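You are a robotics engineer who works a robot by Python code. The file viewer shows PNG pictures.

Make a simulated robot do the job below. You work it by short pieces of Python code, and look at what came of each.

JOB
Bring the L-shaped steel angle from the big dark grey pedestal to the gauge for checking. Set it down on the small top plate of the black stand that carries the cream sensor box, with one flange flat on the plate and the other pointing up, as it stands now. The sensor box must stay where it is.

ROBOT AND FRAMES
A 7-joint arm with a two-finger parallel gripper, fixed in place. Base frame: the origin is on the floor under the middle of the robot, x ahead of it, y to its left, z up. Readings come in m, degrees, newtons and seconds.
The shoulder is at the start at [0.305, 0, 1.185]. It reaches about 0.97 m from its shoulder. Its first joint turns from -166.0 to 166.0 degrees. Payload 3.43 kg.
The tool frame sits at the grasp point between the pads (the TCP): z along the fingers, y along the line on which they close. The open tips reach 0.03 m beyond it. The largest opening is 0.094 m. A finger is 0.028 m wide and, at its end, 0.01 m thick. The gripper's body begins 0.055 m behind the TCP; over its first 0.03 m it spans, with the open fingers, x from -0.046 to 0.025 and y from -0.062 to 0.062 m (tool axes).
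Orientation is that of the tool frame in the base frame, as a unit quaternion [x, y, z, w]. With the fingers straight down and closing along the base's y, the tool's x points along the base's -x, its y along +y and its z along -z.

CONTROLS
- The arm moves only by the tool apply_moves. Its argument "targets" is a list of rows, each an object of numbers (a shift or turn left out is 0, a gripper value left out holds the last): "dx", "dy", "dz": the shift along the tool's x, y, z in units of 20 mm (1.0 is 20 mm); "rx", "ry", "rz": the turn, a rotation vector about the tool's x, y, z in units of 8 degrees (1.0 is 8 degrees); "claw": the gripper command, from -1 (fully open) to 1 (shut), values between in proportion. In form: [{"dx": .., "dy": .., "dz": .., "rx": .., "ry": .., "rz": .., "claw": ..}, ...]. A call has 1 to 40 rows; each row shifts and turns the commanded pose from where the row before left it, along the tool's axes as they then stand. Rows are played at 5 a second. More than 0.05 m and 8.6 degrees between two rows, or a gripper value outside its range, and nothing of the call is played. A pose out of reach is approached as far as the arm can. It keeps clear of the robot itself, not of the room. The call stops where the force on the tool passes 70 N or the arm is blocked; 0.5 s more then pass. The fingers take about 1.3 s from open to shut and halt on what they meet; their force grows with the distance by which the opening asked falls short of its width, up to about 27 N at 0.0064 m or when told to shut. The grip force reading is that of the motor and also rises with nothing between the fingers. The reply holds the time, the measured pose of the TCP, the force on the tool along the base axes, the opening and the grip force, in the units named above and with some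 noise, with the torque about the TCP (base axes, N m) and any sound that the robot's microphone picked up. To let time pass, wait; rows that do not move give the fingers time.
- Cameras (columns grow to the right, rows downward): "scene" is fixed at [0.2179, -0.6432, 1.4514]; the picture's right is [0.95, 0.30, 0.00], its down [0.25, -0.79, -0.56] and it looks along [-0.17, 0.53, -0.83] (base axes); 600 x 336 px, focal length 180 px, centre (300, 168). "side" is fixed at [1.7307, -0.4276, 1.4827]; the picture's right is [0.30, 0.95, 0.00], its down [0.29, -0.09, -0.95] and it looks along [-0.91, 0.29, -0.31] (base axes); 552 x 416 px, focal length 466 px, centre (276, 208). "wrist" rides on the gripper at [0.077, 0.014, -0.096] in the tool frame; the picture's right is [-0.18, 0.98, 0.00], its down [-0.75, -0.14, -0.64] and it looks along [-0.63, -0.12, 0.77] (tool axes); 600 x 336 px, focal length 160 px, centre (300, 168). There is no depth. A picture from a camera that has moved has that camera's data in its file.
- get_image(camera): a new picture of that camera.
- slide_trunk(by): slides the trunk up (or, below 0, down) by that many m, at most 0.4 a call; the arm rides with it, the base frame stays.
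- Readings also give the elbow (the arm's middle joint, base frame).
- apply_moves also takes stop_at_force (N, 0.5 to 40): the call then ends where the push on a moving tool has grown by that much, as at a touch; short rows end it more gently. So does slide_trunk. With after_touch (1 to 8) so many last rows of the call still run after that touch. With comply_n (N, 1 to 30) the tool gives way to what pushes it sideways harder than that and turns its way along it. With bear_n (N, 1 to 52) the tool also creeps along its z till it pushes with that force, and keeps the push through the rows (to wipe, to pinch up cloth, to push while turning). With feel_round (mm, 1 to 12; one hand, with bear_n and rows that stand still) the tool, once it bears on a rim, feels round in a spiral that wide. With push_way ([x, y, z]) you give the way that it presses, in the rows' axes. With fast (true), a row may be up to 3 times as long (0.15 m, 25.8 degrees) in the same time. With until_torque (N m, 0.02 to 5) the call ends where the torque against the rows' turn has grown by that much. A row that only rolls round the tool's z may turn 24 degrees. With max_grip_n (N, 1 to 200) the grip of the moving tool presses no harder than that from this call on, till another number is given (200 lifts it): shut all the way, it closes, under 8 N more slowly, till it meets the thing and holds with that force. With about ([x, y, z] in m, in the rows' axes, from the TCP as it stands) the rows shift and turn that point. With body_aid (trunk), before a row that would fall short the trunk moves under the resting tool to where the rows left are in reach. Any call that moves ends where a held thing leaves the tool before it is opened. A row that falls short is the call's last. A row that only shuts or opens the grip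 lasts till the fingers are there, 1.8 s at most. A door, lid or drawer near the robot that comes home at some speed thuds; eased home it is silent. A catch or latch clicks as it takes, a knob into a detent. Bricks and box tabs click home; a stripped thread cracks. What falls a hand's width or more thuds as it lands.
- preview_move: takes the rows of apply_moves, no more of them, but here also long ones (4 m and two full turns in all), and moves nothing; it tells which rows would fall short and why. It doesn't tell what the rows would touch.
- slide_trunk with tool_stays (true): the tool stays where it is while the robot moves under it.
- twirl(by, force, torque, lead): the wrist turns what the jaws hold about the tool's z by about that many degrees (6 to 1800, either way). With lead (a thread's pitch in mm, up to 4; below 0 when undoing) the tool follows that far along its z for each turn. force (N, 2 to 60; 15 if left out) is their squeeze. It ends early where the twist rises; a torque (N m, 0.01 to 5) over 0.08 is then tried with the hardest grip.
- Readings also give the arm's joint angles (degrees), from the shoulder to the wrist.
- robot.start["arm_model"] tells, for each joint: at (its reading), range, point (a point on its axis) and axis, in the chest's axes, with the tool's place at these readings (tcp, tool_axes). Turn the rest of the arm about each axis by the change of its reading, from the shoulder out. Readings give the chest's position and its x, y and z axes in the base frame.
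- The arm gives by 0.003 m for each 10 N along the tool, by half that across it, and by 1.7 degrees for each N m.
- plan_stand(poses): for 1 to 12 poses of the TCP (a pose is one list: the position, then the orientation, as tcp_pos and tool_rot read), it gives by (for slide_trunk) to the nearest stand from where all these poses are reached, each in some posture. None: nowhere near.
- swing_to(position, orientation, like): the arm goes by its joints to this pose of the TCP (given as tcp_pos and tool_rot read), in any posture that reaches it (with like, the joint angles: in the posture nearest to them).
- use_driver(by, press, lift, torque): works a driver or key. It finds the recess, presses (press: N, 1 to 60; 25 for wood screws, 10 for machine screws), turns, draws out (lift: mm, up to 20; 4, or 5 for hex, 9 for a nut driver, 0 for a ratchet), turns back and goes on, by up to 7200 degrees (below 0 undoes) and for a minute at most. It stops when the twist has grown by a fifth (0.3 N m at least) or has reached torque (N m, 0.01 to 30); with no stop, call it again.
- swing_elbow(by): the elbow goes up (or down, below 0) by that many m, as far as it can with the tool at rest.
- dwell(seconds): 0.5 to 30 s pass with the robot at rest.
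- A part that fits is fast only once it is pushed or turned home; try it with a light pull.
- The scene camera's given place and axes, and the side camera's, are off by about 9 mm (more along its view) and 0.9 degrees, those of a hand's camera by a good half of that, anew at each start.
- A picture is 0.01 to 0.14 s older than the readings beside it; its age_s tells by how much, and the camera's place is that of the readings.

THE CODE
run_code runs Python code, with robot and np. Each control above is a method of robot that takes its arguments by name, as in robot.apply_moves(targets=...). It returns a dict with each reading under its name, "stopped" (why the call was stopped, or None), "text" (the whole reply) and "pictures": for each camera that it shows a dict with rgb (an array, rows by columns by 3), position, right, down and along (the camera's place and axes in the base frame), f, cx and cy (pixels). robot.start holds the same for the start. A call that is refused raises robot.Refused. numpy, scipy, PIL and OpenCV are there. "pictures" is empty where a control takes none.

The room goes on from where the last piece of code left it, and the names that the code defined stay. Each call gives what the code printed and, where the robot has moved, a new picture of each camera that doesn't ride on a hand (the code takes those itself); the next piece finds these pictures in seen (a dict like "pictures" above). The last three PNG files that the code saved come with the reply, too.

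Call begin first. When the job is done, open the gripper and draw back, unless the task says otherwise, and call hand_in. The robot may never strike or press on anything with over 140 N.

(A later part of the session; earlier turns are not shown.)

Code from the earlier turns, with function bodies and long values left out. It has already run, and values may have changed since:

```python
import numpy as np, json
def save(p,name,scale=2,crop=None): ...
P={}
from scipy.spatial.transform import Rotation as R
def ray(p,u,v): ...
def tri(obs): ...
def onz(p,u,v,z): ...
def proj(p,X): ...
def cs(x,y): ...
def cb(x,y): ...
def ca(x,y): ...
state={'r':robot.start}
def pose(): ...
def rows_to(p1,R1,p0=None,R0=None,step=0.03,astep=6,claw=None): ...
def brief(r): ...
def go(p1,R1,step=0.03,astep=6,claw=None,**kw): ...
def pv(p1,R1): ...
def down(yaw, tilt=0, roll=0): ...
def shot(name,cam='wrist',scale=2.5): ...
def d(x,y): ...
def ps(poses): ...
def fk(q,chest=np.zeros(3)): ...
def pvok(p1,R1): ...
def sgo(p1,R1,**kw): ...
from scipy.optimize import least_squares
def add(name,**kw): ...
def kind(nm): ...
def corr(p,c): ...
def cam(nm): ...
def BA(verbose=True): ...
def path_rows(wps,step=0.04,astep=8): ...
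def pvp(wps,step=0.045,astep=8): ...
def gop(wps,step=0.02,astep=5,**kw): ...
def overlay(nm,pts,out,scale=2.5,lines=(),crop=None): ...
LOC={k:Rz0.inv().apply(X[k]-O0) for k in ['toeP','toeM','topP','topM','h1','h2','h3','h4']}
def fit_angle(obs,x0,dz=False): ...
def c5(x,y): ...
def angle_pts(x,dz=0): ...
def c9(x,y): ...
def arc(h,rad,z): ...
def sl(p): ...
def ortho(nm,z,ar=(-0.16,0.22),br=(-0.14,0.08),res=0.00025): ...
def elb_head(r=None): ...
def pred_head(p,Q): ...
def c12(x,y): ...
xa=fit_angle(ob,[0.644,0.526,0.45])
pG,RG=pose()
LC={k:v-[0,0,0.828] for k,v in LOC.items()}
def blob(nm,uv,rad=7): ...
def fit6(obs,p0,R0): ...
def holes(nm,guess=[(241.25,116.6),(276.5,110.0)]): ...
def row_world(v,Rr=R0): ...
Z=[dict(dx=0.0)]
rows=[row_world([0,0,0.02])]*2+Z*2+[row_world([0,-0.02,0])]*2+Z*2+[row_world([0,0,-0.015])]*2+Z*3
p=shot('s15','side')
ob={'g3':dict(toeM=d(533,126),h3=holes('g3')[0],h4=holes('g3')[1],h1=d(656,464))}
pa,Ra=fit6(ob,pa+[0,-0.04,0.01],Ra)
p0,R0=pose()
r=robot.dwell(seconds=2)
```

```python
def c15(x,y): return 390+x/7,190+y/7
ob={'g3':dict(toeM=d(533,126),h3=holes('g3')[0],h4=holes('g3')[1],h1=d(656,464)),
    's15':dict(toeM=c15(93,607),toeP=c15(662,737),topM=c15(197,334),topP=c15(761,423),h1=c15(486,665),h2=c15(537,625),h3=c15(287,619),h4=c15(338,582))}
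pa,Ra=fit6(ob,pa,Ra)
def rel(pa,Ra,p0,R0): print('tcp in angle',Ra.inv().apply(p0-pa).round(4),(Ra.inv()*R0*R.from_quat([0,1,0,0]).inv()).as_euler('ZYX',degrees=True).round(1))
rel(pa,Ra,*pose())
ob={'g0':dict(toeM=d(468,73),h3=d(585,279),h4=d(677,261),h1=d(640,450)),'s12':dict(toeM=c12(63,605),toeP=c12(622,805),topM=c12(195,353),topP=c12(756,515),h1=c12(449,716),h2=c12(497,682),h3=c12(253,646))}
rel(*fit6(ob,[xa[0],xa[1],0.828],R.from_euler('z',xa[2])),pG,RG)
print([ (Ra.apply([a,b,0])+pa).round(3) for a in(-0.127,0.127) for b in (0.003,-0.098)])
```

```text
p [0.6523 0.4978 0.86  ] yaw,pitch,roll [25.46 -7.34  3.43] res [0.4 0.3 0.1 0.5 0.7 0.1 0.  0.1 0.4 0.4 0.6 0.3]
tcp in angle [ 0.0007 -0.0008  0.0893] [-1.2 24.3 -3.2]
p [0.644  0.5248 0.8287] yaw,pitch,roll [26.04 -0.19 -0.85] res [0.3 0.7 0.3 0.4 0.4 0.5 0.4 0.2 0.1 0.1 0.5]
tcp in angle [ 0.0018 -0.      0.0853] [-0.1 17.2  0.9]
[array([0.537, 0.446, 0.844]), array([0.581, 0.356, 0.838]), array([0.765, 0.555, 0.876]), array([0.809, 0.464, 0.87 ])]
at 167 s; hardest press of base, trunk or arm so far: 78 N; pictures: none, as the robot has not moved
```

```python
p0,R0=pose()
Rlev=R.from_euler('z',Ra.as_euler('ZYX')[0])
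R1=Rlev*Ra.inv()*R0
r=gop([(p0,R1)],step=0.003,astep=0.8);print(elb_head())
shot('g4');print(holes('g4',[(246.3,119.9),(280.4,113.5)]))
p0,R0=pose()
r=gop([(p0+[0,0,-0.04],R0)],step=0.002,stop_at_force=15);print(r['text'])
shot('g5');p=shot('s16','side');save(p,'s16.png',7,(390,190,542,330))
```

```text
stop None | p [0.6452, 0.4879, 0.9507] q [-0.212, 0.954, -0.073, -0.199] F [0.2, -0.1, -24.5] M [0.47, 0.24, 0.01] w 0.0121 27.1 
  j [-20.4, 83.0, -85.0, 68.4, 102.5, -105.4, 66.5] elb [0.6676, 0.1775, 1.1309] chest [0.3072, 0.0011, 1.1765] t 169.9
(26.1, -0.046)
[[249.01 122.05]
 [282.35 115.66]]
time_s: 174.6
tcp_pos: [0.6471, 0.4886, 0.9193]
tool_rot: [-0.213, 0.953, -0.078, -0.203]
ft_force: [0.0, -0.5, -21.9]
moment: [0.37, 0.27, 0.0]
grip_width: 0.0121
gripper_force: 26.6
joint angles: [-21.1, 80.6, -85.7, 66.7, 100.3, -104.5, 64.9]
elbow: [0.6607, 0.1793, 1.1137]
joints allow a turn about the tool's z of: [110.0, -230.0]
trunk travel left (down, up): [-0.293, 0.197]
chest position: [0.3071, 0.001, 1.1763]
chest axes: [[1.0, 0.0, -0.0021], [0.0, 1.0, -0.0015], [0.0021, 0.0015, 1.0]]
hardest press of base, trunk or arm so far: 78 N
stops so far: 1
stopped in row 21: the force on the tool changed by as much as was asked; the commanded pose now lies on the row's line, as far along as the tool got
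stop stopped in row 21: the force on the tool changed by as much as was asked; the commanded pose now lies on the row's line, as far along as the tool got | p [0.6471, 0.4886, 0.9193] q [-0.213, 0.953, -0.078, -0.203] F [0.0, -0.5, -21.9] M [0.37, 0.27, 0.0] w 0.0121 26.6 
  j [-21.1, 80.6, -85.7, 66.7, 100.3, -104.5, 64.9] elb [0.6607, 0.1793, 1.1137] chest [0.3071, 0.001, 1.1763] t 174.6
time_s: 174.6
tcp_pos: [0.6471, 0.4886, 0.9193]
tool_rot: [-0.213, 0.953, -0.078, -0.203]
ft_force: [0.0, -0.5, -21.9]
moment: [0.37, 0.27, 0.0]
grip_width: 0.0121
gripper_force: 26.6
joint angles: [-21.1, 80.6, -85.7, 66.7, 100.3, -104.5, 64.9]
elbow: [0.6607, 0.1793, 1.1137]
joints allow a turn about the tool's z of: [110.0, -230.0]
trunk travel left (down, up): [-0.293, 0.197]
chest position: [0.3071, 0.001, 1.1763]
chest axes: [[1.0, 0.0, -0.0021], [0.0, 1.0, -0.0015], [0.0021, 0.0015, 1.0]]
hardest press of base, trunk or arm so far: 78 N
stops so far: 1
stopped in row 21: the force on the tool changed by as much as was asked; the commanded pose now lies on the row's line, as far along as the tool got
at 175 s; hardest press of base, trunk or arm so far: 78 N; pictures: scene, side, g4.png, g5.png, s16.png
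```

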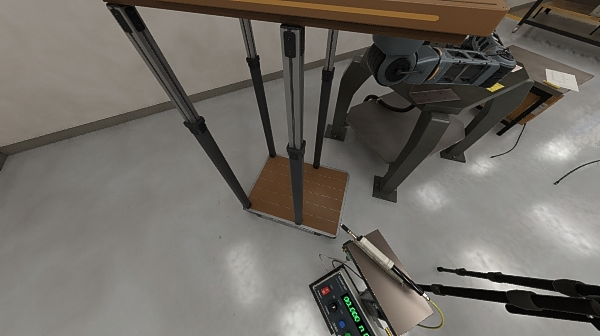

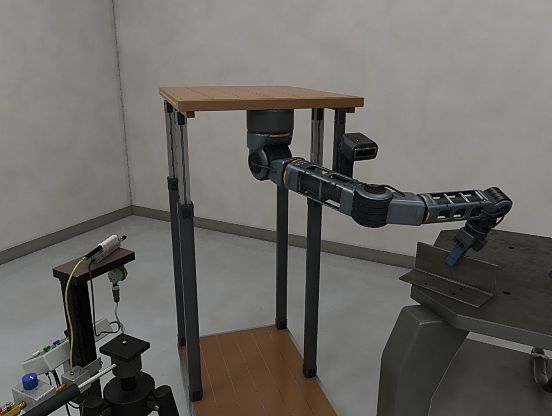

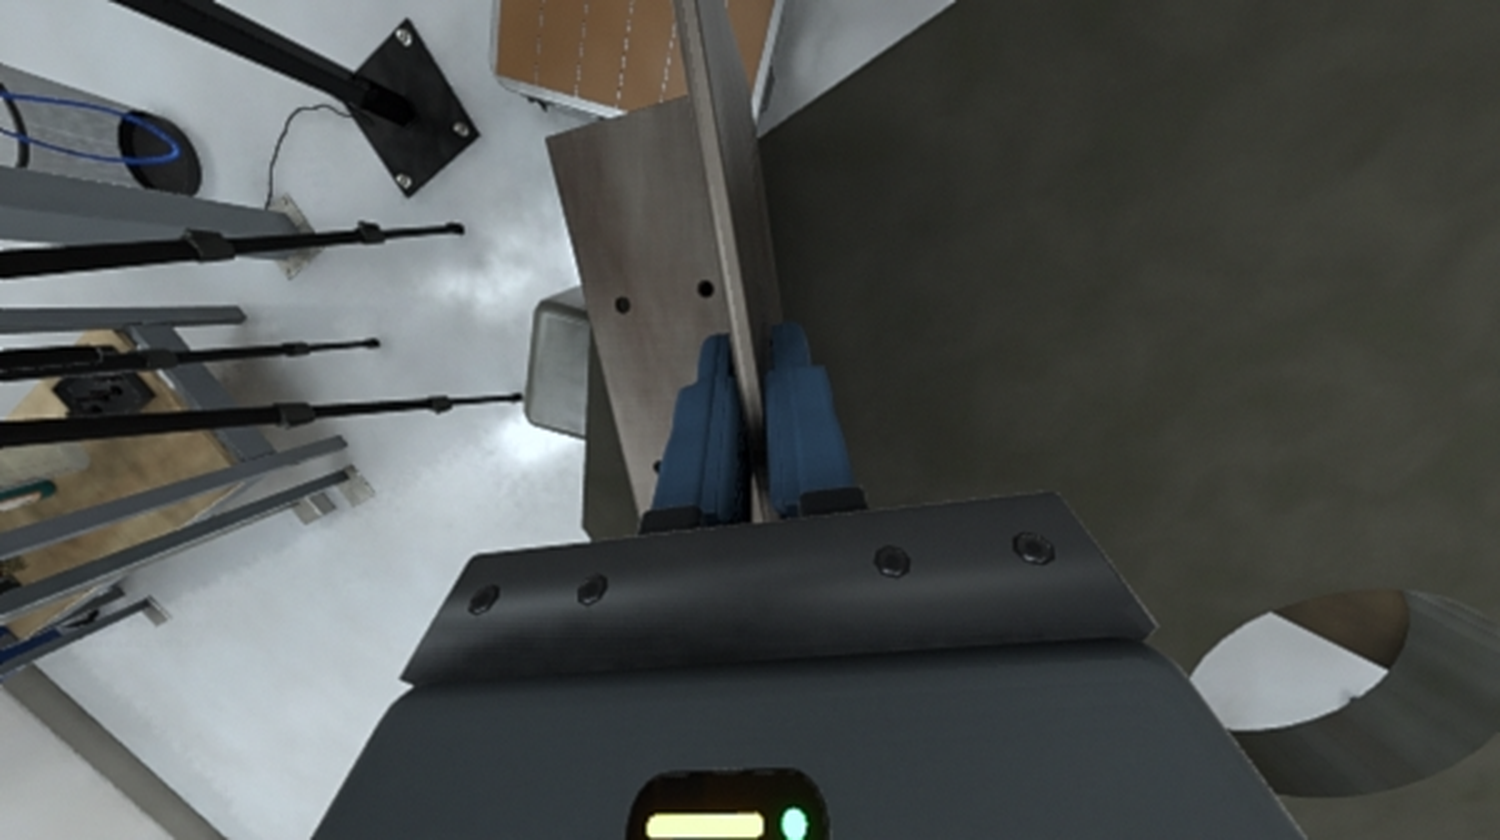

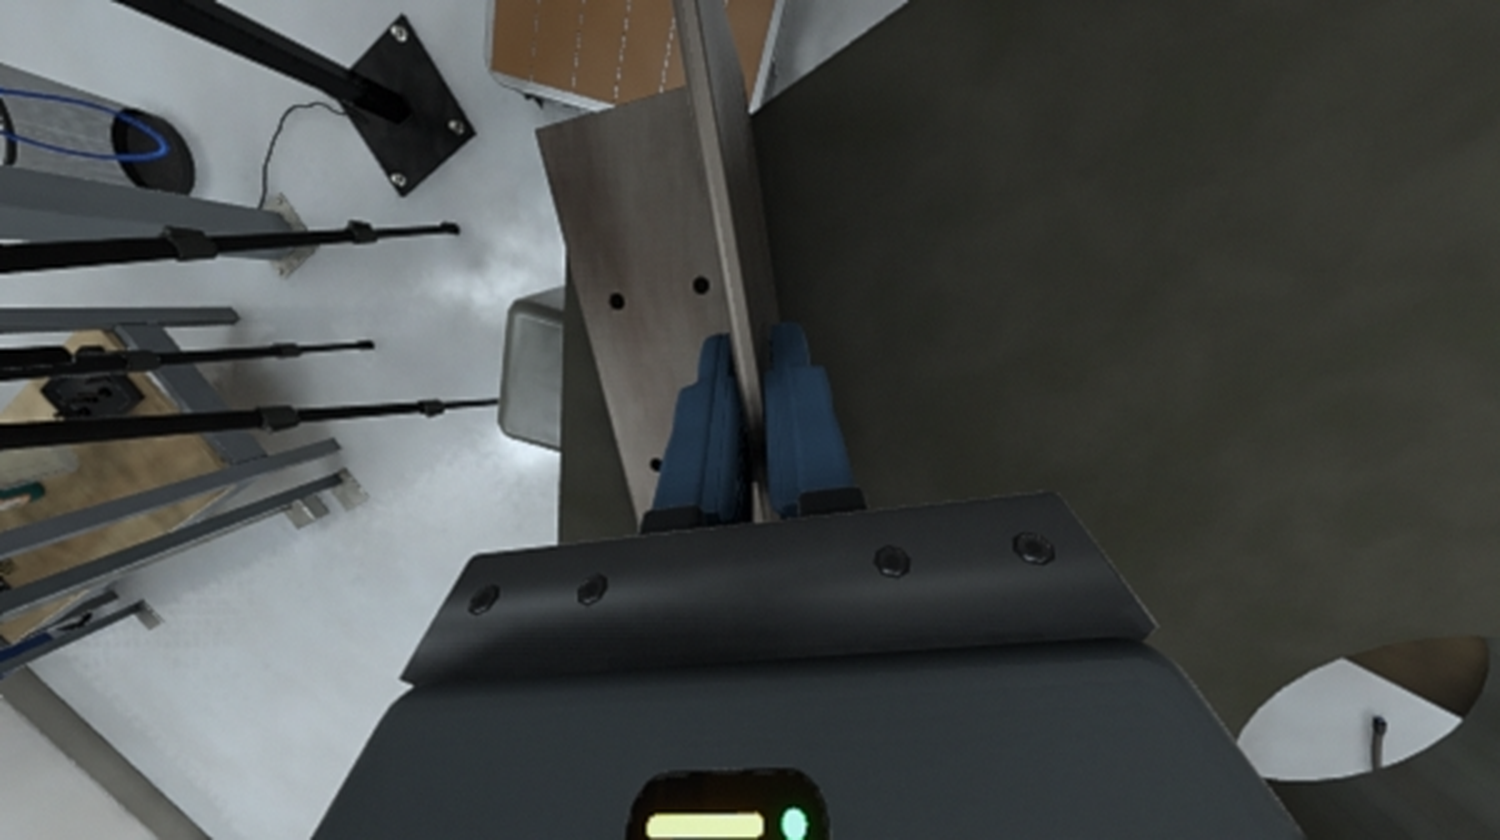

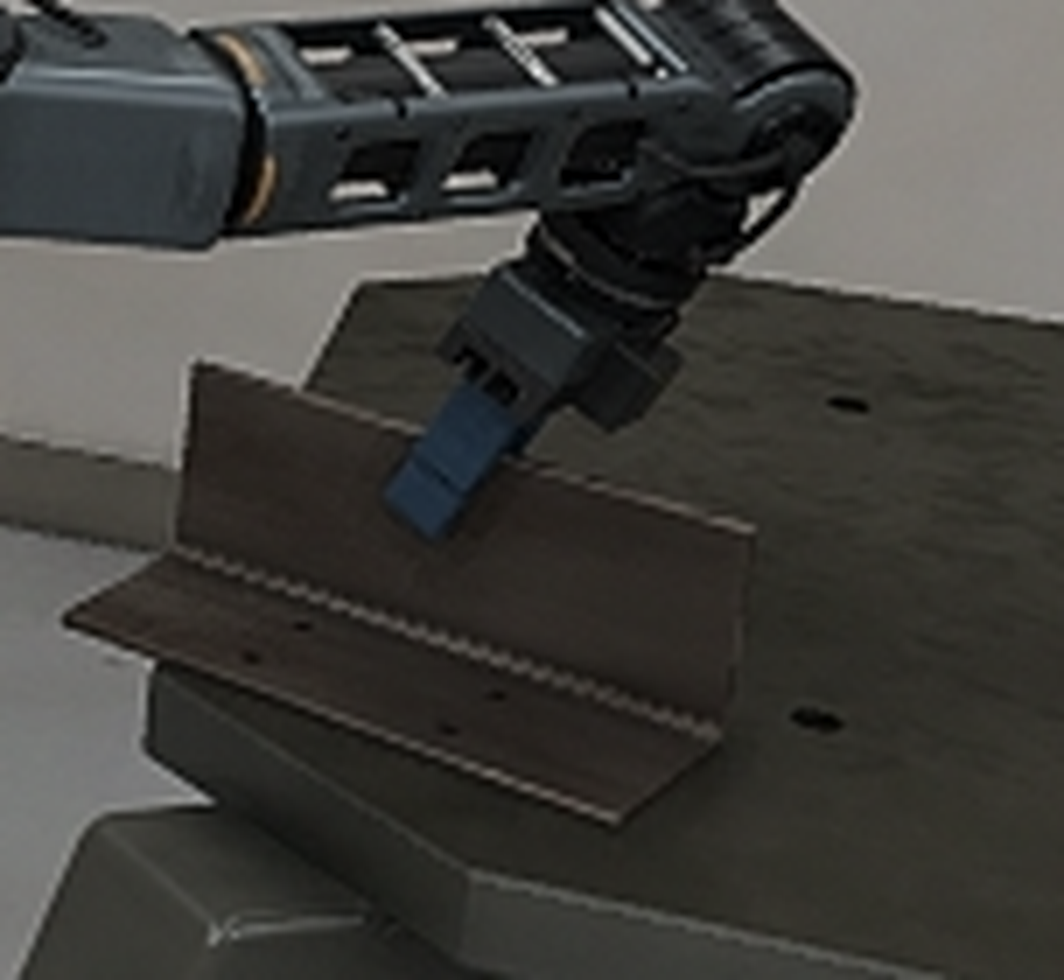

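```python
def settle(maxn=8,target=-4):
    for i in range(maxn):
        p0,R0=pose()
        r=robot.apply_moves(targets=[row_world([0,0,-0.0015],R0)]+Z*3);state['r']=r
        print(r['tcp_pos'],r['ft_force'],r.get('mean force'),r['moment'],r['grip_width'])
        if r['stopped'] or r['mean force'][2]>target: break
    return r
r=settle()
if r['mean force'][2]>-6:
    r=robot.apply_moves(targets=[dict(claw=0.7)]*4+[dict(claw=0.3)]*3+[dict(claw=-1.0)]*4);state['r']=r;brief(r)
shot('g6');p=shot('s17','side');save(p,'s17.png',7,(390,190,542,330))
```

```text
[0.6453, 0.4876, 0.9197] [0.1, -0.3, -17.9] [0.51, 0.13, -18.48] [0.36, 0.32, -0.04] 0.0117
[0.6452, 0.4878, 0.9197] [-1.2, -2.9, -14.3] [-0.97, -2.85, -14.65] [0.35, 0.27, 0.0] 0.0117
[0.6453, 0.4876, 0.9197] [-1.9, -2.6, -10.0] [-1.68, -2.1, -10.98] [0.41, 0.38, 0.0] 0.0117
[0.6453, 0.4876, 0.9197] [-3.0, -2.3, -5.2] [-3.14, -1.84, -5.01] [0.38, 0.3, -0.02] 0.0117
[0.6453, 0.4876, 0.9197] [-4.4, -3.9, -0.8] [-3.93, -2.98, -0.88] [0.35, 0.35, -0.01] 0.0117
stop None | p [0.6452, 0.4881, 0.9193] q [-0.212, 0.952, -0.078, -0.204] F [0.0, -0.2, 0.0] M [-0.02, -0.01, -0.01] w 0.0942 0.0 
  j [-21.2, 80.2, -85.2, 66.6, 99.8, -104.8, 65.0] elb [0.6611, 0.1801, 1.1122] chest [0.3067, 0.0008, 1.1759] t 183.1
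at 183 s; hardest press of base, trunk or arm so far: 78 N; pictures: scene, side, g6.png, s17.png
```

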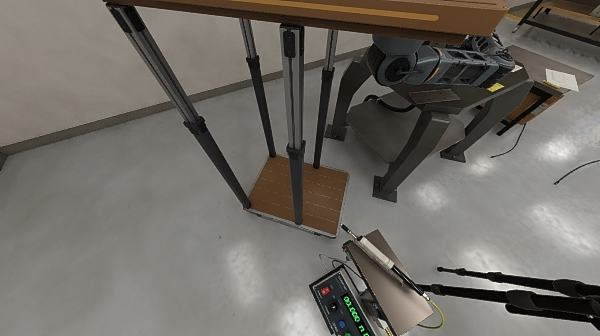

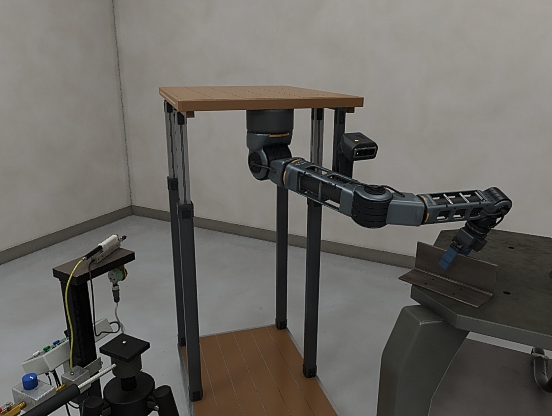

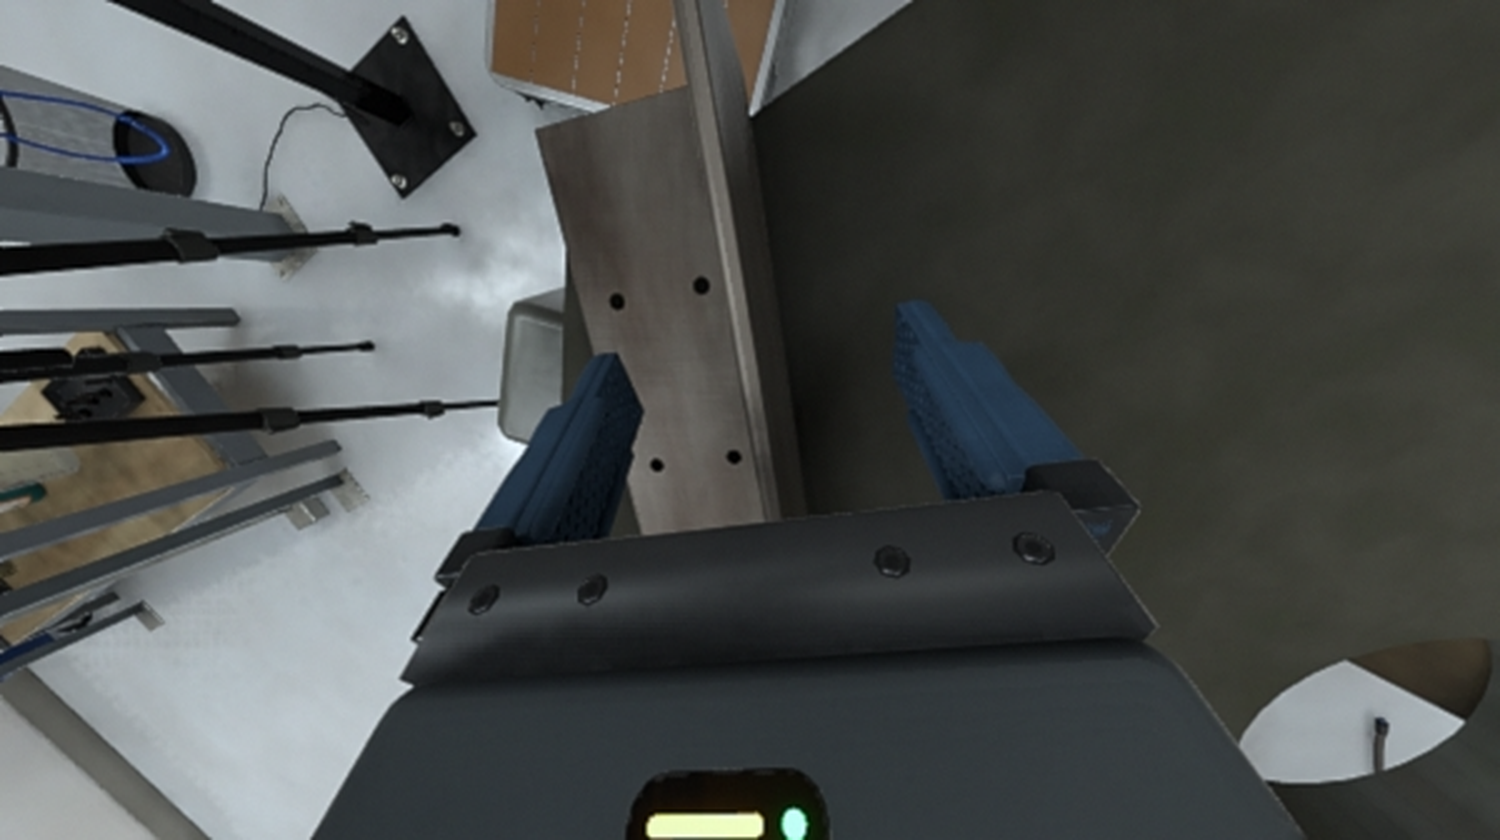

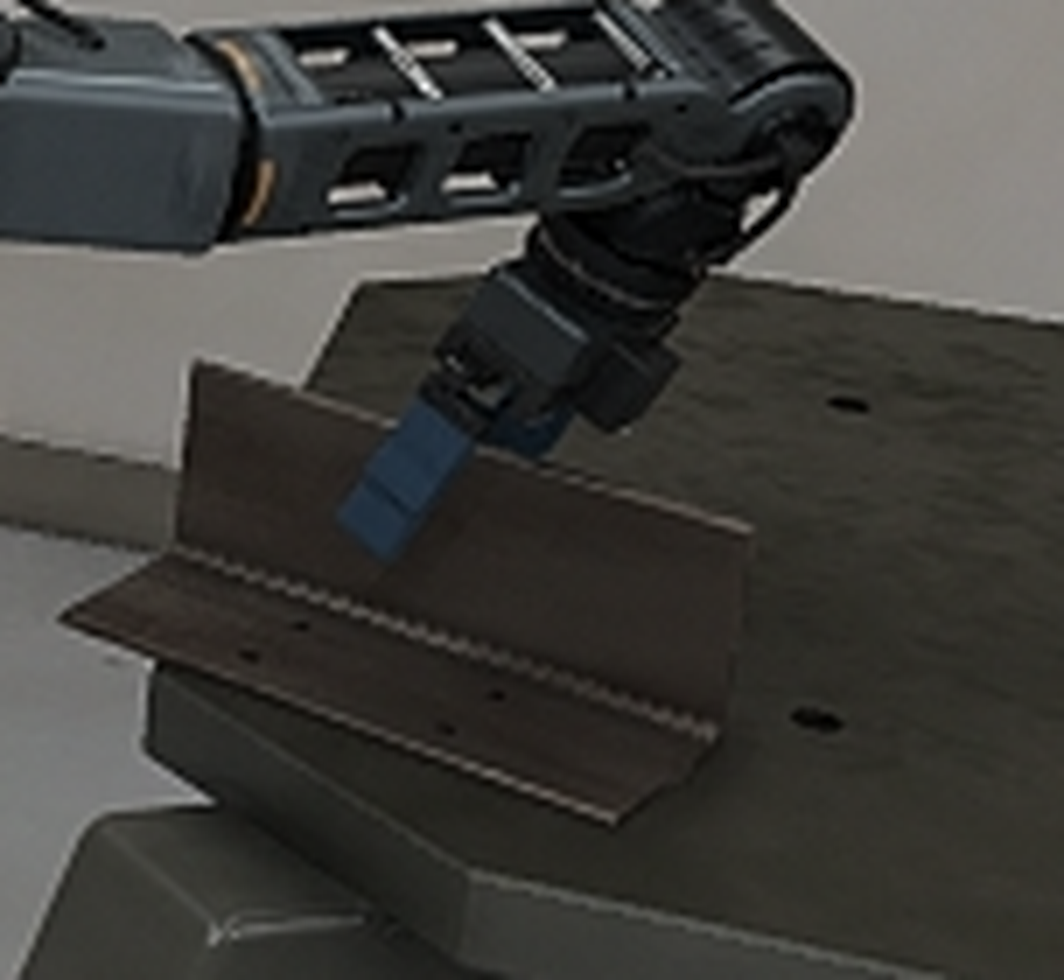

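```python
ob={'g6':dict(toeM=d(536,130),h3=d(617,301),h4=d(701,285),h1=d(657,465),h2=d(734,457)),
    's17':dict(toeM=c15(58,616),toeP=c15(615,820),topM=c15(195,360),topP=c15(751,527),h1=c15(447,729),h2=c15(496,695),h3=c15(249,656),h4=c15(301,626))}
xa=fit_angle(ob,[0.645,0.488,0.45]);fit_angle(ob,[0.645,0.488,0.45],True)
yawA=np.degrees(xa[2]);e=np.array([np.cos(xa[2]),np.sin(xa[2]),0]);n=np.array([-e[1],e[0],0])
top=np.array([xa[0],xa[1],0.928]);Q0=down(yawA)
def claw(v,nrows=4,**kw):
    r=robot.apply_moves(targets=[dict(claw=v)]+Z*nrows,**kw);state['r']=r;return r
claw(0.3)
for z in [0.944,0.93,0.914,0.898]:
    r=gop([([xa[0],xa[1],z],Q0)],step=0.005,astep=2.5,stop_at_force=8)
    if not r or r['stopped']: break
    r=gop([([xa[0],xa[1],z],Q0)],step=0.005,astep=2.5)
    r=claw(1.0);print('>>> z',r['tcp_pos'][2],'w',r['grip_width'],r['gripper_force'],r['mean force'],r['moment'])
    claw(0.3,2)
```

```text
fit [0.6433 0.4876] 26.05 dz 0.0 res [0.8 0.1 0.1 0.7 0.2 0.2 0.8 0.7 0.6 0.7 0.5 0.5 0.4]
fit [0.6434 0.4879] 26.0 dz 0.0013 res [0.2 0.3 0.1 0.5 0.4 0.2 0.4 0.4 0.2 0.5 0.4 0.3 0.4]
stop None | p [0.6437, 0.487, 0.936] q [-0.224, 0.975, 0.001, 0.001] F [0.4, -0.6, -0.3] M [0.02, 0.03, 0.01] w 0.0333 0.0 
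  j [-13.2, 83.0, -87.6, 90.3, 82.7, -92.3, 77.5] elb [0.6877, 0.1308, 1.1326] chest [0.307, 0.0013, 1.1789] t 188.3
stop None | p [0.644, 0.4869, 0.9434] q [-0.227, 0.974, 0.0, 0.001] F [0.9, -0.8, -0.4] M [0.0, 0.0, 0.01] w 0.0333 0.0 
  j [-13.2, 83.4, -87.0, 90.5, 83.3, -92.9, 77.1] elb [0.6873, 0.1309, 1.1358] chest [0.307, 0.0013, 1.1789] t 188.9
>>> z 0.9435 w 0.0062 27.2 [-0.25, 0.57, 0.06] [0.03, 0.01, -0.21]
stop None | p [0.6434, 0.4872, 0.9308] q [-0.224, 0.975, 0.0, -0.001] F [0.1, 0.0, 0.9] M [0.0, 0.03, 0.0] w 0.0333 0.1 
  j [-13.4, 84.0, -88.4, 90.2, 84.0, -91.5, 77.5] elb [0.6843, 0.1326, 1.1307] chest [0.3066, 0.001, 1.1715] t 193.6
stop None | p [0.642, 0.4896, 0.9301] q [-0.229, 0.973, 0.001, 0.003] F [0.4, 0.0, -0.9] M [0.01, -0.01, -0.01] w 0.0333 0.1 
  j [-13.5, 83.9, -88.6, 90.4, 83.5, -91.4, 77.2] elb [0.6843, 0.1326, 1.1307] chest [0.3066, 0.001, 1.1717] t 193.9
>>> z 0.9294 w 0.0109 27.1 [0.7, -2.1, 0.11] [0.05, -0.03, -0.21]
stop None | p [0.6445, 0.4884, 0.9131] q [-0.226, 0.974, -0.001, 0.001] F [0.7, 0.0, -0.2] M [0.01, 0.03, 0.0] w 0.0329 0.0 
  j [-13.4, 82.6, -89.3, 89.5, 82.4, -90.7, 76.8] elb [0.6877, 0.1309, 1.1219] chest [0.3067, 0.001, 1.1717] t 198.3
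stop None | p [0.6434, 0.4877, 0.9132] q [-0.223, 0.975, 0.002, -0.001] F [0.1, 1.0, 0.3] M [-0.04, -0.03, 0.0] w 0.0329 0.1 
  j [-13.3, 82.5, -89.1, 89.9, 82.4, -90.7, 77.4] elb [0.6846, 0.1298, 1.1208] chest [0.3067, 0.001, 1.1717] t 199.0
>>> z 0.9132 w 0.0109 26.6 [-0.09, 0.79, 0.2] [-0.02, 0.01, 0.07]
stop None | p [0.6438, 0.4868, 0.8969] q [-0.223, 0.975, 0.0, -0.002] F [-1.1, 0.3, 0.9] M [-0.02, 0.01, -0.01] w 0.0331 0.1 
  j [-13.3, 81.2, -90.0, 89.4, 81.2, -89.9, 76.9] elb [0.68, 0.1317, 1.1115] chest [0.3067, 0.001, 1.1717] t 203.4
stop None | p [0.6414, 0.4879, 0.9] q [-0.228, 0.974, 0.0, 0.003] F [0.1, 0.1, -0.1] M [0.02, -0.03, -0.01] w 0.0331 0.0 
  j [-13.4, 81.4, -90.0, 89.8, 80.9, -89.9, 76.8] elb [0.684, 0.1295, 1.114] chest [0.3067, 0.001, 1.1717] t 204.0
>>> z 0.8986 w 0.0108 27.4 [0.63, -2.69, 0.09] [0.09, 0.02, -0.13]
at 208 s; hardest press of base, trunk or arm so far: 78 N; pictures: scene, side
```

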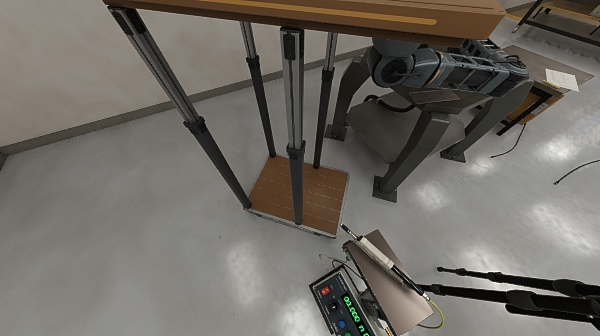

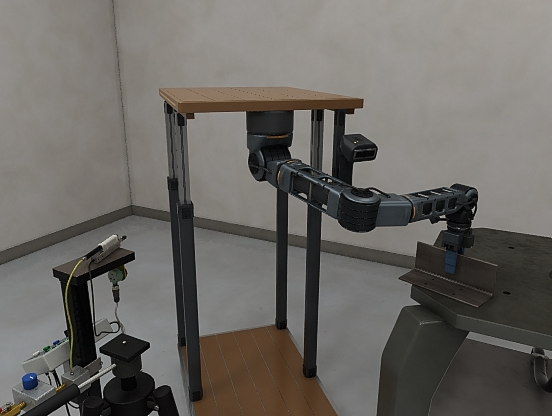

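```python
claw(0.0,2)
TILT=-11;Qg=down(yawA,TILT)
Tg=top+[0,0,-0.030]-0.002*e+0.0005*n
r=gop([(Tg,Qg)],step=0.003,astep=1.5,stop_at_force=8)
r=gop([(Tg,Qg)],step=0.003,astep=1.5);print(Tg.round(4),elb_head())
claw(0.6,1);r=claw(1.0,4,max_grip_n=200);brief(r)
pG,RG=pose();shot('h0')
def smooth_rows(fun,N):
    # fun(s)->(p,R); eased in and out
    rows=[];pp,Rp=fun(0.0)
    for i in range(1,N+1):
        t=i/N;s_=t-np.sin(2*np.pi*t)/(2*np.pi)
        p1,R1=fun(s_);l=Rp.inv().apply(p1-pp)/0.02;w=np.degrees((Rp.inv()*R1).as_rotvec())/8
        rows.append(dict(dx=float(l[0]),dy=float(l[1]),dz=float(l[2]),rx=float(w[0]),ry=float(w[1]),rz=float(w[2])));pp,Rp=p1,R1
    return rows
def play(rows,**kw):
    t=robot.preview_move(targets=rows)['text']
    if not t.startswith('every row'): print('PV',t,'\nnot moved');return None
    r=robot.apply_moves(targets=rows,**kw);state['r']=r
    if r['stopped'] or 'out of reach' in r['text'] or 'leant' in r['text']: print(r['text'])
    brief(r);print('  elbow heading',elb_head());return r
def ease(p1,R1,N,**kw):
    p0,R0=pose();rv=(R0.inv()*R1).as_rotvec();p1=np.array(p1,float)
    return play(smooth_rows(lambda s_:(p0+s_*(p1-p0),R0*R.from_rotvec(s_*rv)),N),**kw)
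r=ease(pG+[0,0,0.03],RG,18)
r=robot.dwell(seconds=1.5);state['r']=r;brief(r)
shot('h1');p=shot('s18','side');save(p,'s18.png',7,(390,190,542,330))
```

```text
stop None | p [0.6394, 0.4883, 0.8981] q [-0.227, 0.969, -0.019, -0.092] F [0.0, -0.5, -0.4] M [0.0, 0.01, 0.0] w 0.0469 0.1 
  j [-15.5, 79.6, -87.2, 81.7, 89.5, -94.6, 71.0] elb [0.6777, 0.1457, 1.1033] chest [0.3067, 0.0009, 1.1717] t 211.6
stop None | p [0.6416, 0.4869, 0.8995] q [-0.222, 0.97, -0.025, -0.092] F [0.3, -0.4, -0.2] M [0.02, 0.01, -0.02] w 0.0469 0.0 
  j [-15.6, 79.6, -87.2, 81.3, 89.5, -95.0, 71.2] elb [0.675, 0.1442, 1.1021] chest [0.3067, 0.0011, 1.1717] t 212.2
[0.6413 0.4872 0.898 ] (21.2, -0.07)
stop None | p [0.6404, 0.4872, 0.8973] q [-0.224, 0.97, -0.022, -0.094] F [-0.8, -0.8, -0.4] M [0.14, 0.06, -0.03] w 0.0109 26.9 
  j [-15.5, 79.5, -87.1, 81.2, 89.5, -94.9, 71.0] elb [0.6748, 0.1458, 1.1022] chest [0.3067, 0.001, 1.1717] t 215.1
stop None | p [0.6405, 0.4884, 0.9285] q [-0.224, 0.97, -0.02, -0.093] F [1.2, -0.3, -24.2] M [0.5, 0.27, 0.0] w 0.0109 27.0 
  j [-15.3, 82.5, -85.2, 82.4, 92.3, -96.9, 72.1] elb [0.6794, 0.1404, 1.1138] chest [0.3077, 0.0014, 1.1621] t 219.3
  elbow heading (20.5, -0.048)
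stop None | p [0.6405, 0.4884, 0.9284] q [-0.224, 0.97, -0.02, -0.093] F [-0.1, 0.6, -24.4] M [0.53, 0.34, 0.02] w 0.0109 27.4 
  j [-15.3, 82.5, -85.2, 82.4, 92.3, -96.9, 72.1] elb [0.6794, 0.1404, 1.1138] chest [0.3077, 0.0013, 1.1621] t 220.8
at 221 s; hardest press of base, trunk or arm so far: 78 N; pictures: scene, side, h0.png, h1.png, s18.png
```

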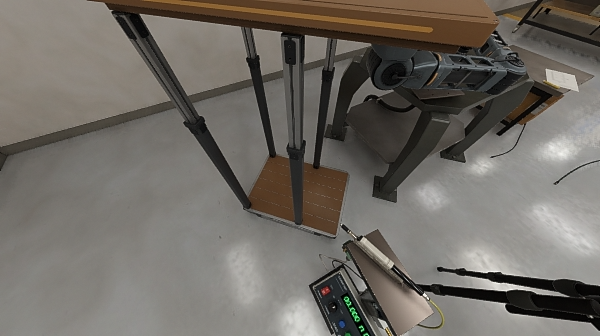

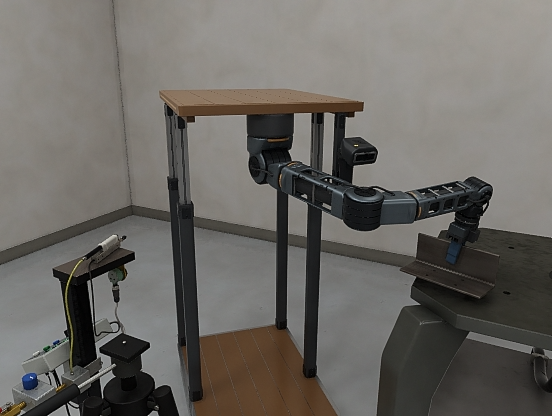

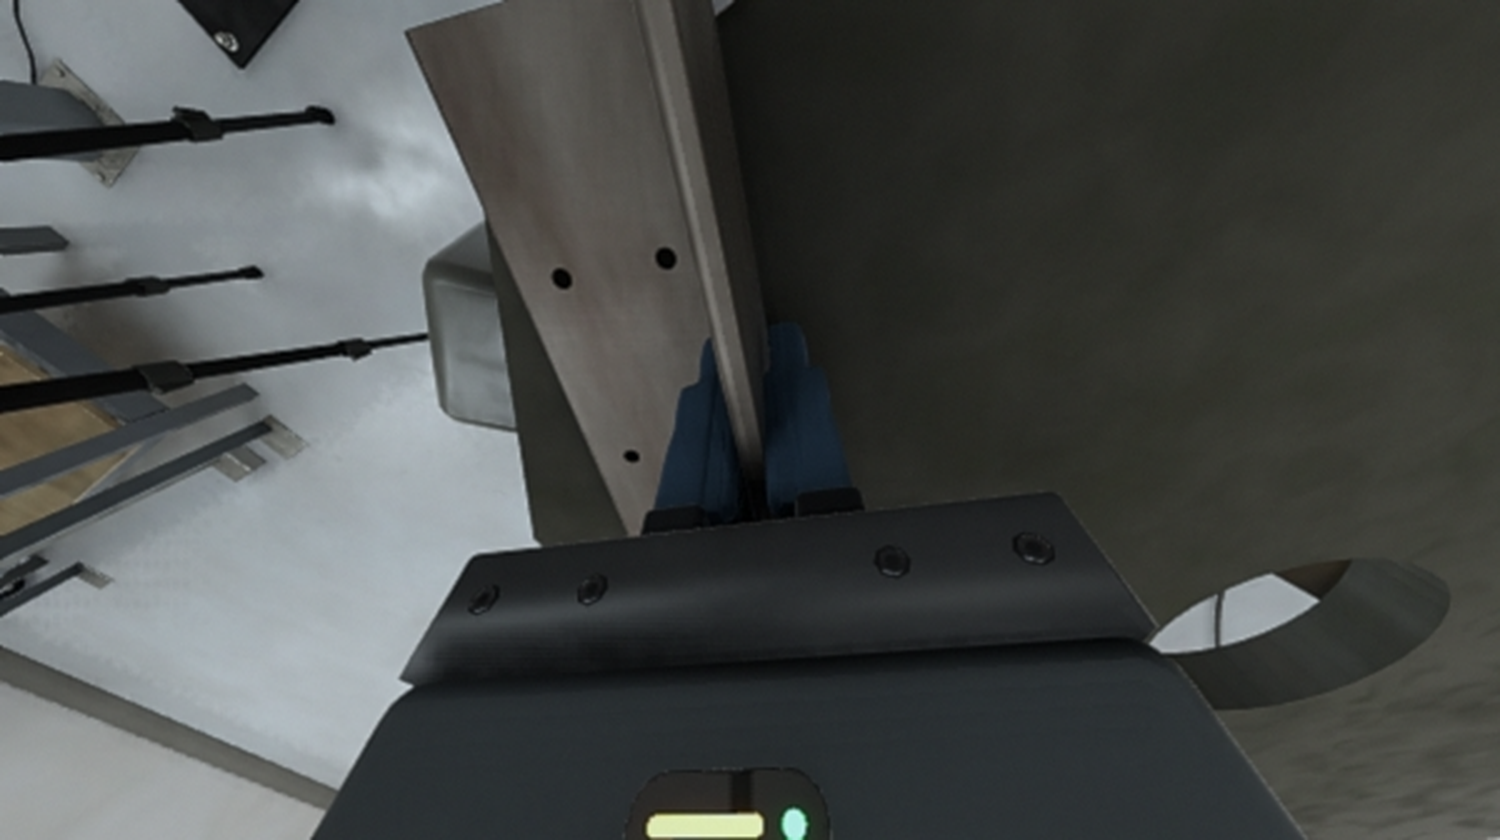

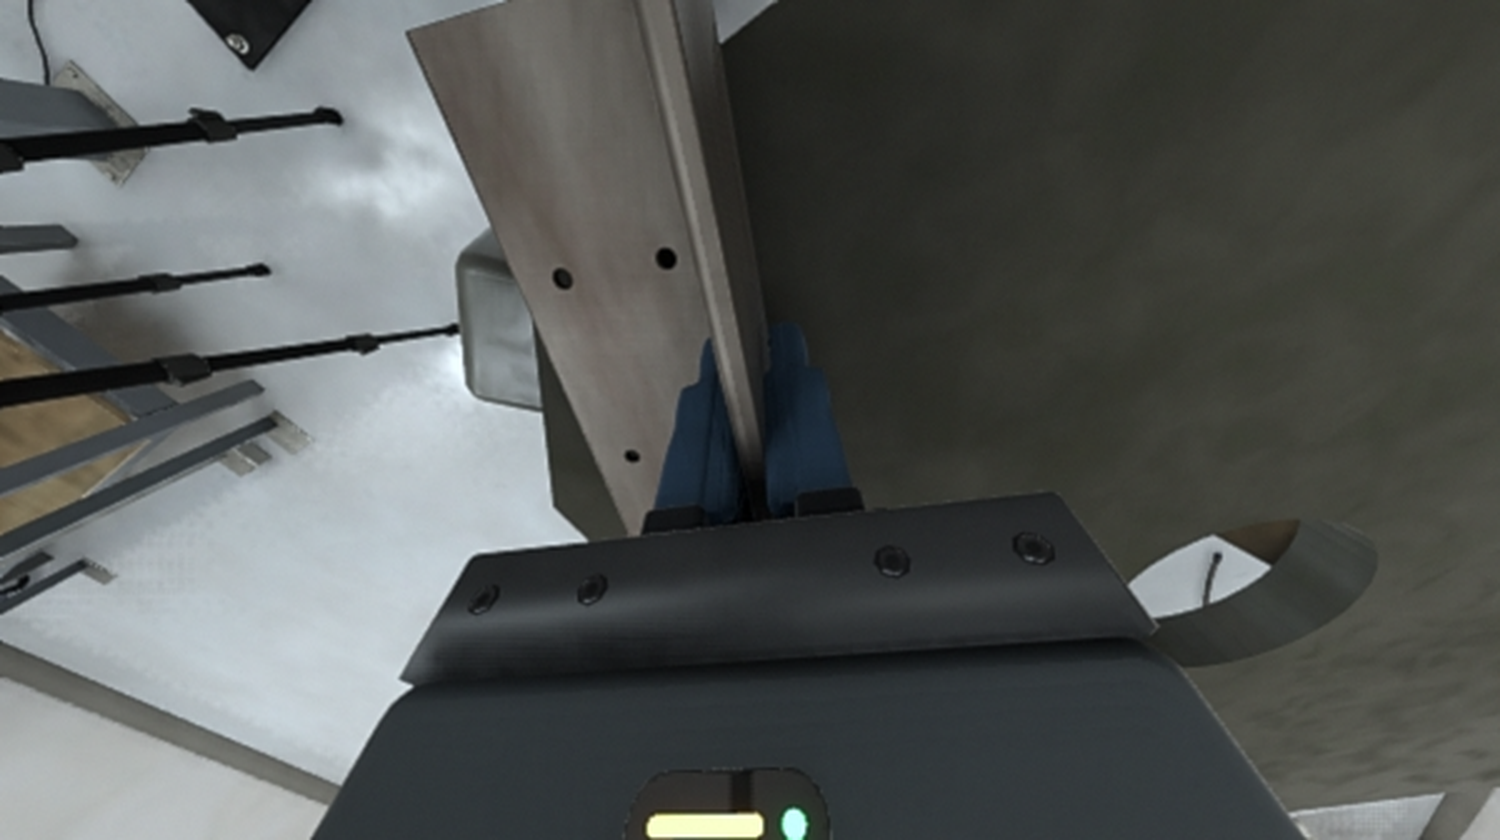

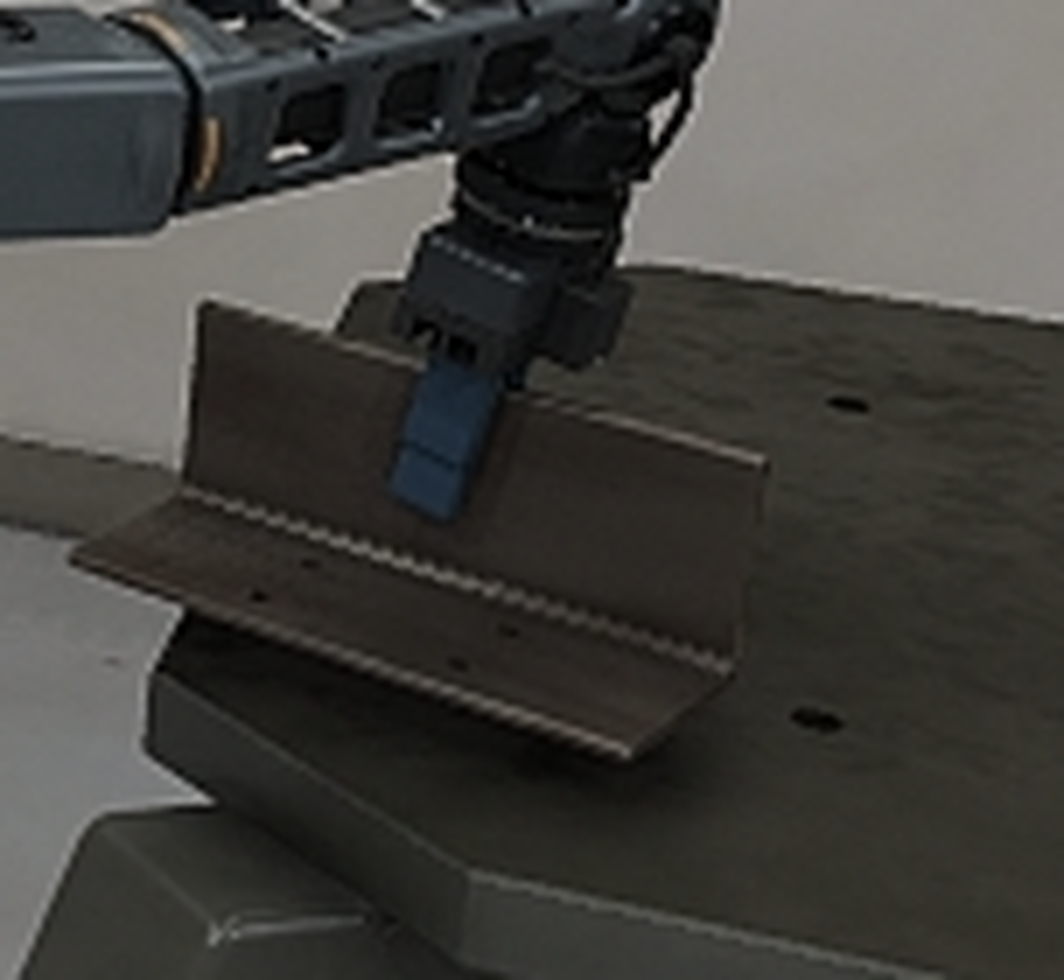

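```python
G=[d(562,278),d(666,258)]
def hold(nm): return np.vstack([holes(nm,G),np.round(blob(nm,d(632,456),5),2)])
p0,R0=pose()
rows=[row_world([0,0,0.02],R0)]*2+Z*2+[row_world([0.01,0.015,0],R0)]*2+Z*2+[row_world([0,0,-0.015],R0)]*2+Z*3
r=play(rows)
shot('h2');print(hold('h0').ravel(),hold('h1').ravel(),hold('h2').ravel(),sep='\n')
```

```text
stop None | p [0.6601, 0.5175, 0.9364] q [-0.224, 0.97, -0.021, -0.094] F [0.1, -0.3, -24.0] M [0.49, 0.31, 0.01] w 0.0109 26.6 
  j [-20.2, 83.0, -83.0, 72.5, 91.3, -98.7, 67.2] elb [0.6659, 0.1768, 1.1186] chest [0.3078, 0.0015, 1.1621] t 223.4
  elbow heading (26.1, -0.043)
[224.89 111.51 266.37 103.43 252.77 182.58]
[224.93 111.67 266.55 103.47 252.88 182.63]
[224.88 111.66 266.56 103.5  252.84 182.66]
at 223 s; hardest press of base, trunk or arm so far: 78 N; pictures: scene, side, h2.png
```

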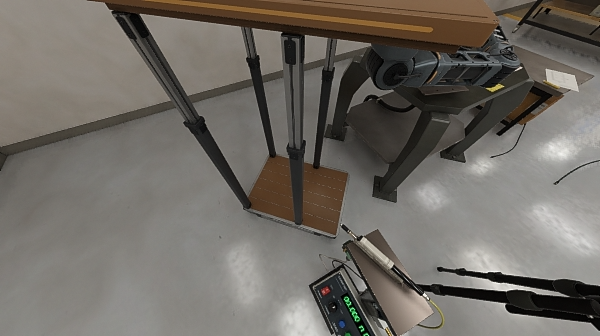

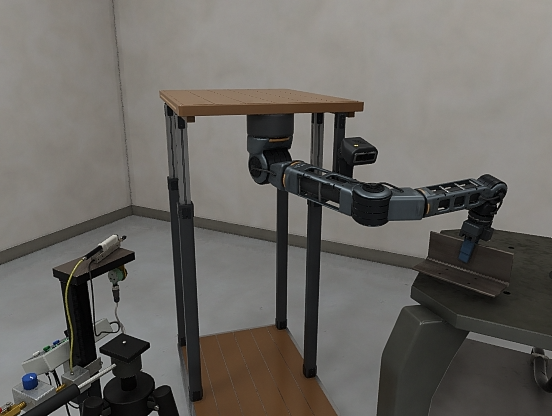

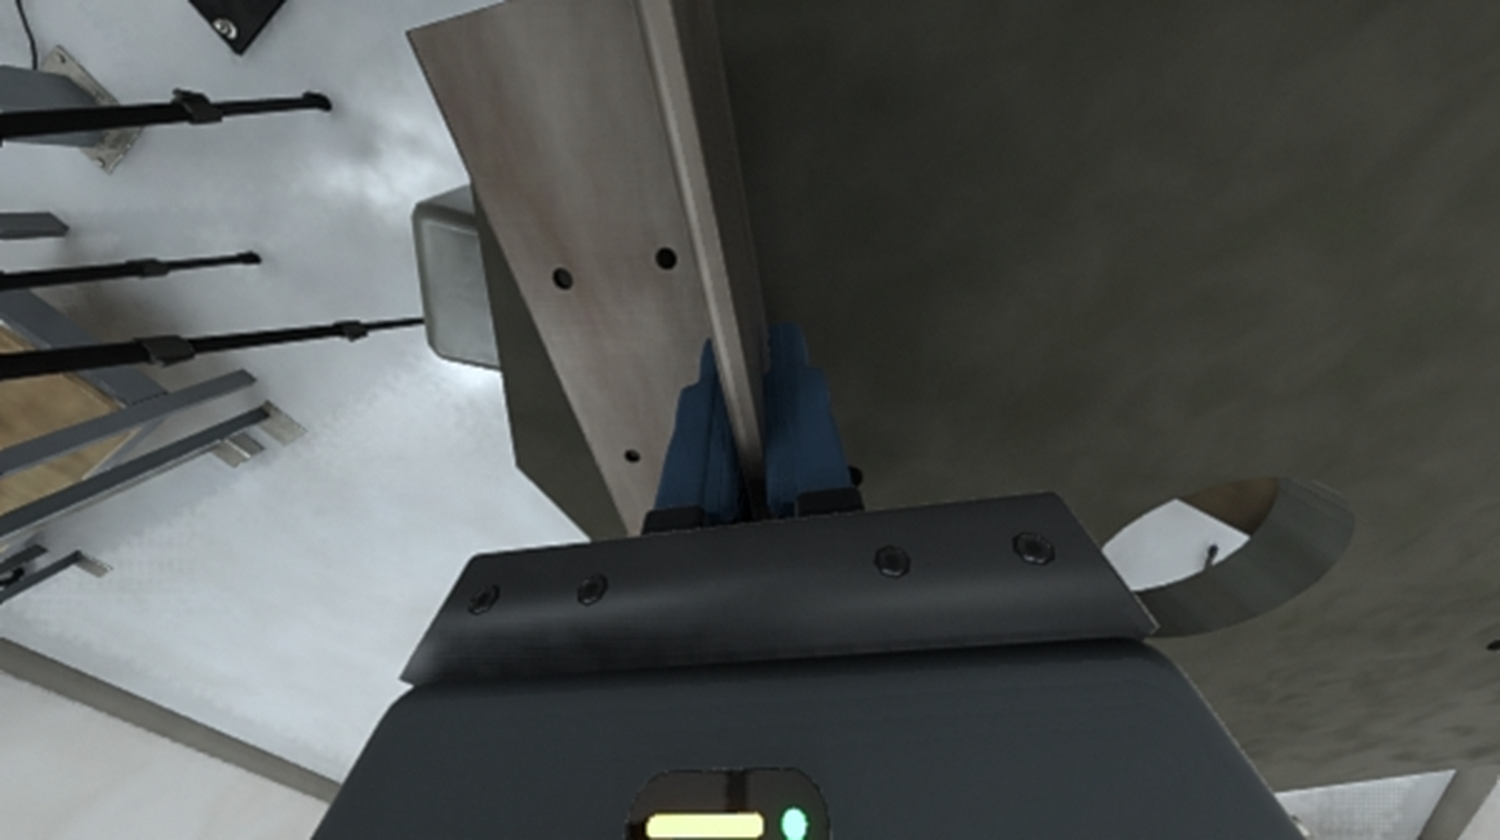

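```python
hh=hold('h1')
ob={'h1':dict(toeM=d(406,32),h3=hh[0],h4=hh[1],h1=hh[2]),
    's18':dict(toeM=c15(68,557),toeP=c15(630,754),topM=c15(203,301),topP=c15(767,463),h1=c15(459,664),h2=c15(509,631),h3=c15(259,596),h4=c15(311,564))}
pa,Ra=fit6(ob,[xa[0],xa[1],0.858],R.from_euler('z',xa[2]))
pH=np.array([0.6405,0.4884,0.9284]);RH=R.from_quat([-0.224,0.97,-0.02,-0.093]);rel(pa,Ra,pH,RH)
rel(np.array([xa[0],xa[1],0.828]),R.from_euler('z',xa[2]),pG,RG)
r=robot.slide_trunk(by=0.17,stop_at_force=25);state['r']=r;print(r['text'])
shot('h3');print(hold('h3').ravel())
```

```text
p [0.6445 0.4889 0.8583] yaw,pitch,roll [25.99 -0.14 -0.4 ] res [0.2 0.5 0.3 0.7 0.2 0.3 0.3 0.4 0.5 0.5 0.3 0.2]
tcp in angle [-0.0036  0.0008  0.0701] [ 0.1 11.1  0.6]
tcp in angle [-0.0028  0.0009  0.0693] [-0.1 11.1 -0. ]
time_s: 234.6
tcp_pos: [0.6613, 0.5176, 1.1069]
tool_rot: [-0.224, 0.97, -0.02, -0.094]
ft_force: [0.6, -0.6, -23.7]
moment: [0.54, 0.28, -0.01]
grip_width: 0.0109
gripper_force: 27.5
joint angles: [-20.1, 83.6, -83.9, 72.6, 92.1, -97.9, 67.1]
elbow: [0.6681, 0.172, 1.2921]
trunk travel left (down, up): [-0.449, 0.041]
chest position: [0.3069, 0.0024, 1.3317]
chest axes: [[1.0, 0.0, -0.0021], [0.0, 1.0, -0.0016], [0.0021, 0.0016, 1.0]]
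hardest press of base, trunk or arm so far: 78 N
stops so far: 1
[223.06 112.24 265.63 103.75 252.31 183.53]
at 235 s; hardest press of base, trunk or arm so far: 78 N; pictures: scene, side, h3.png
```

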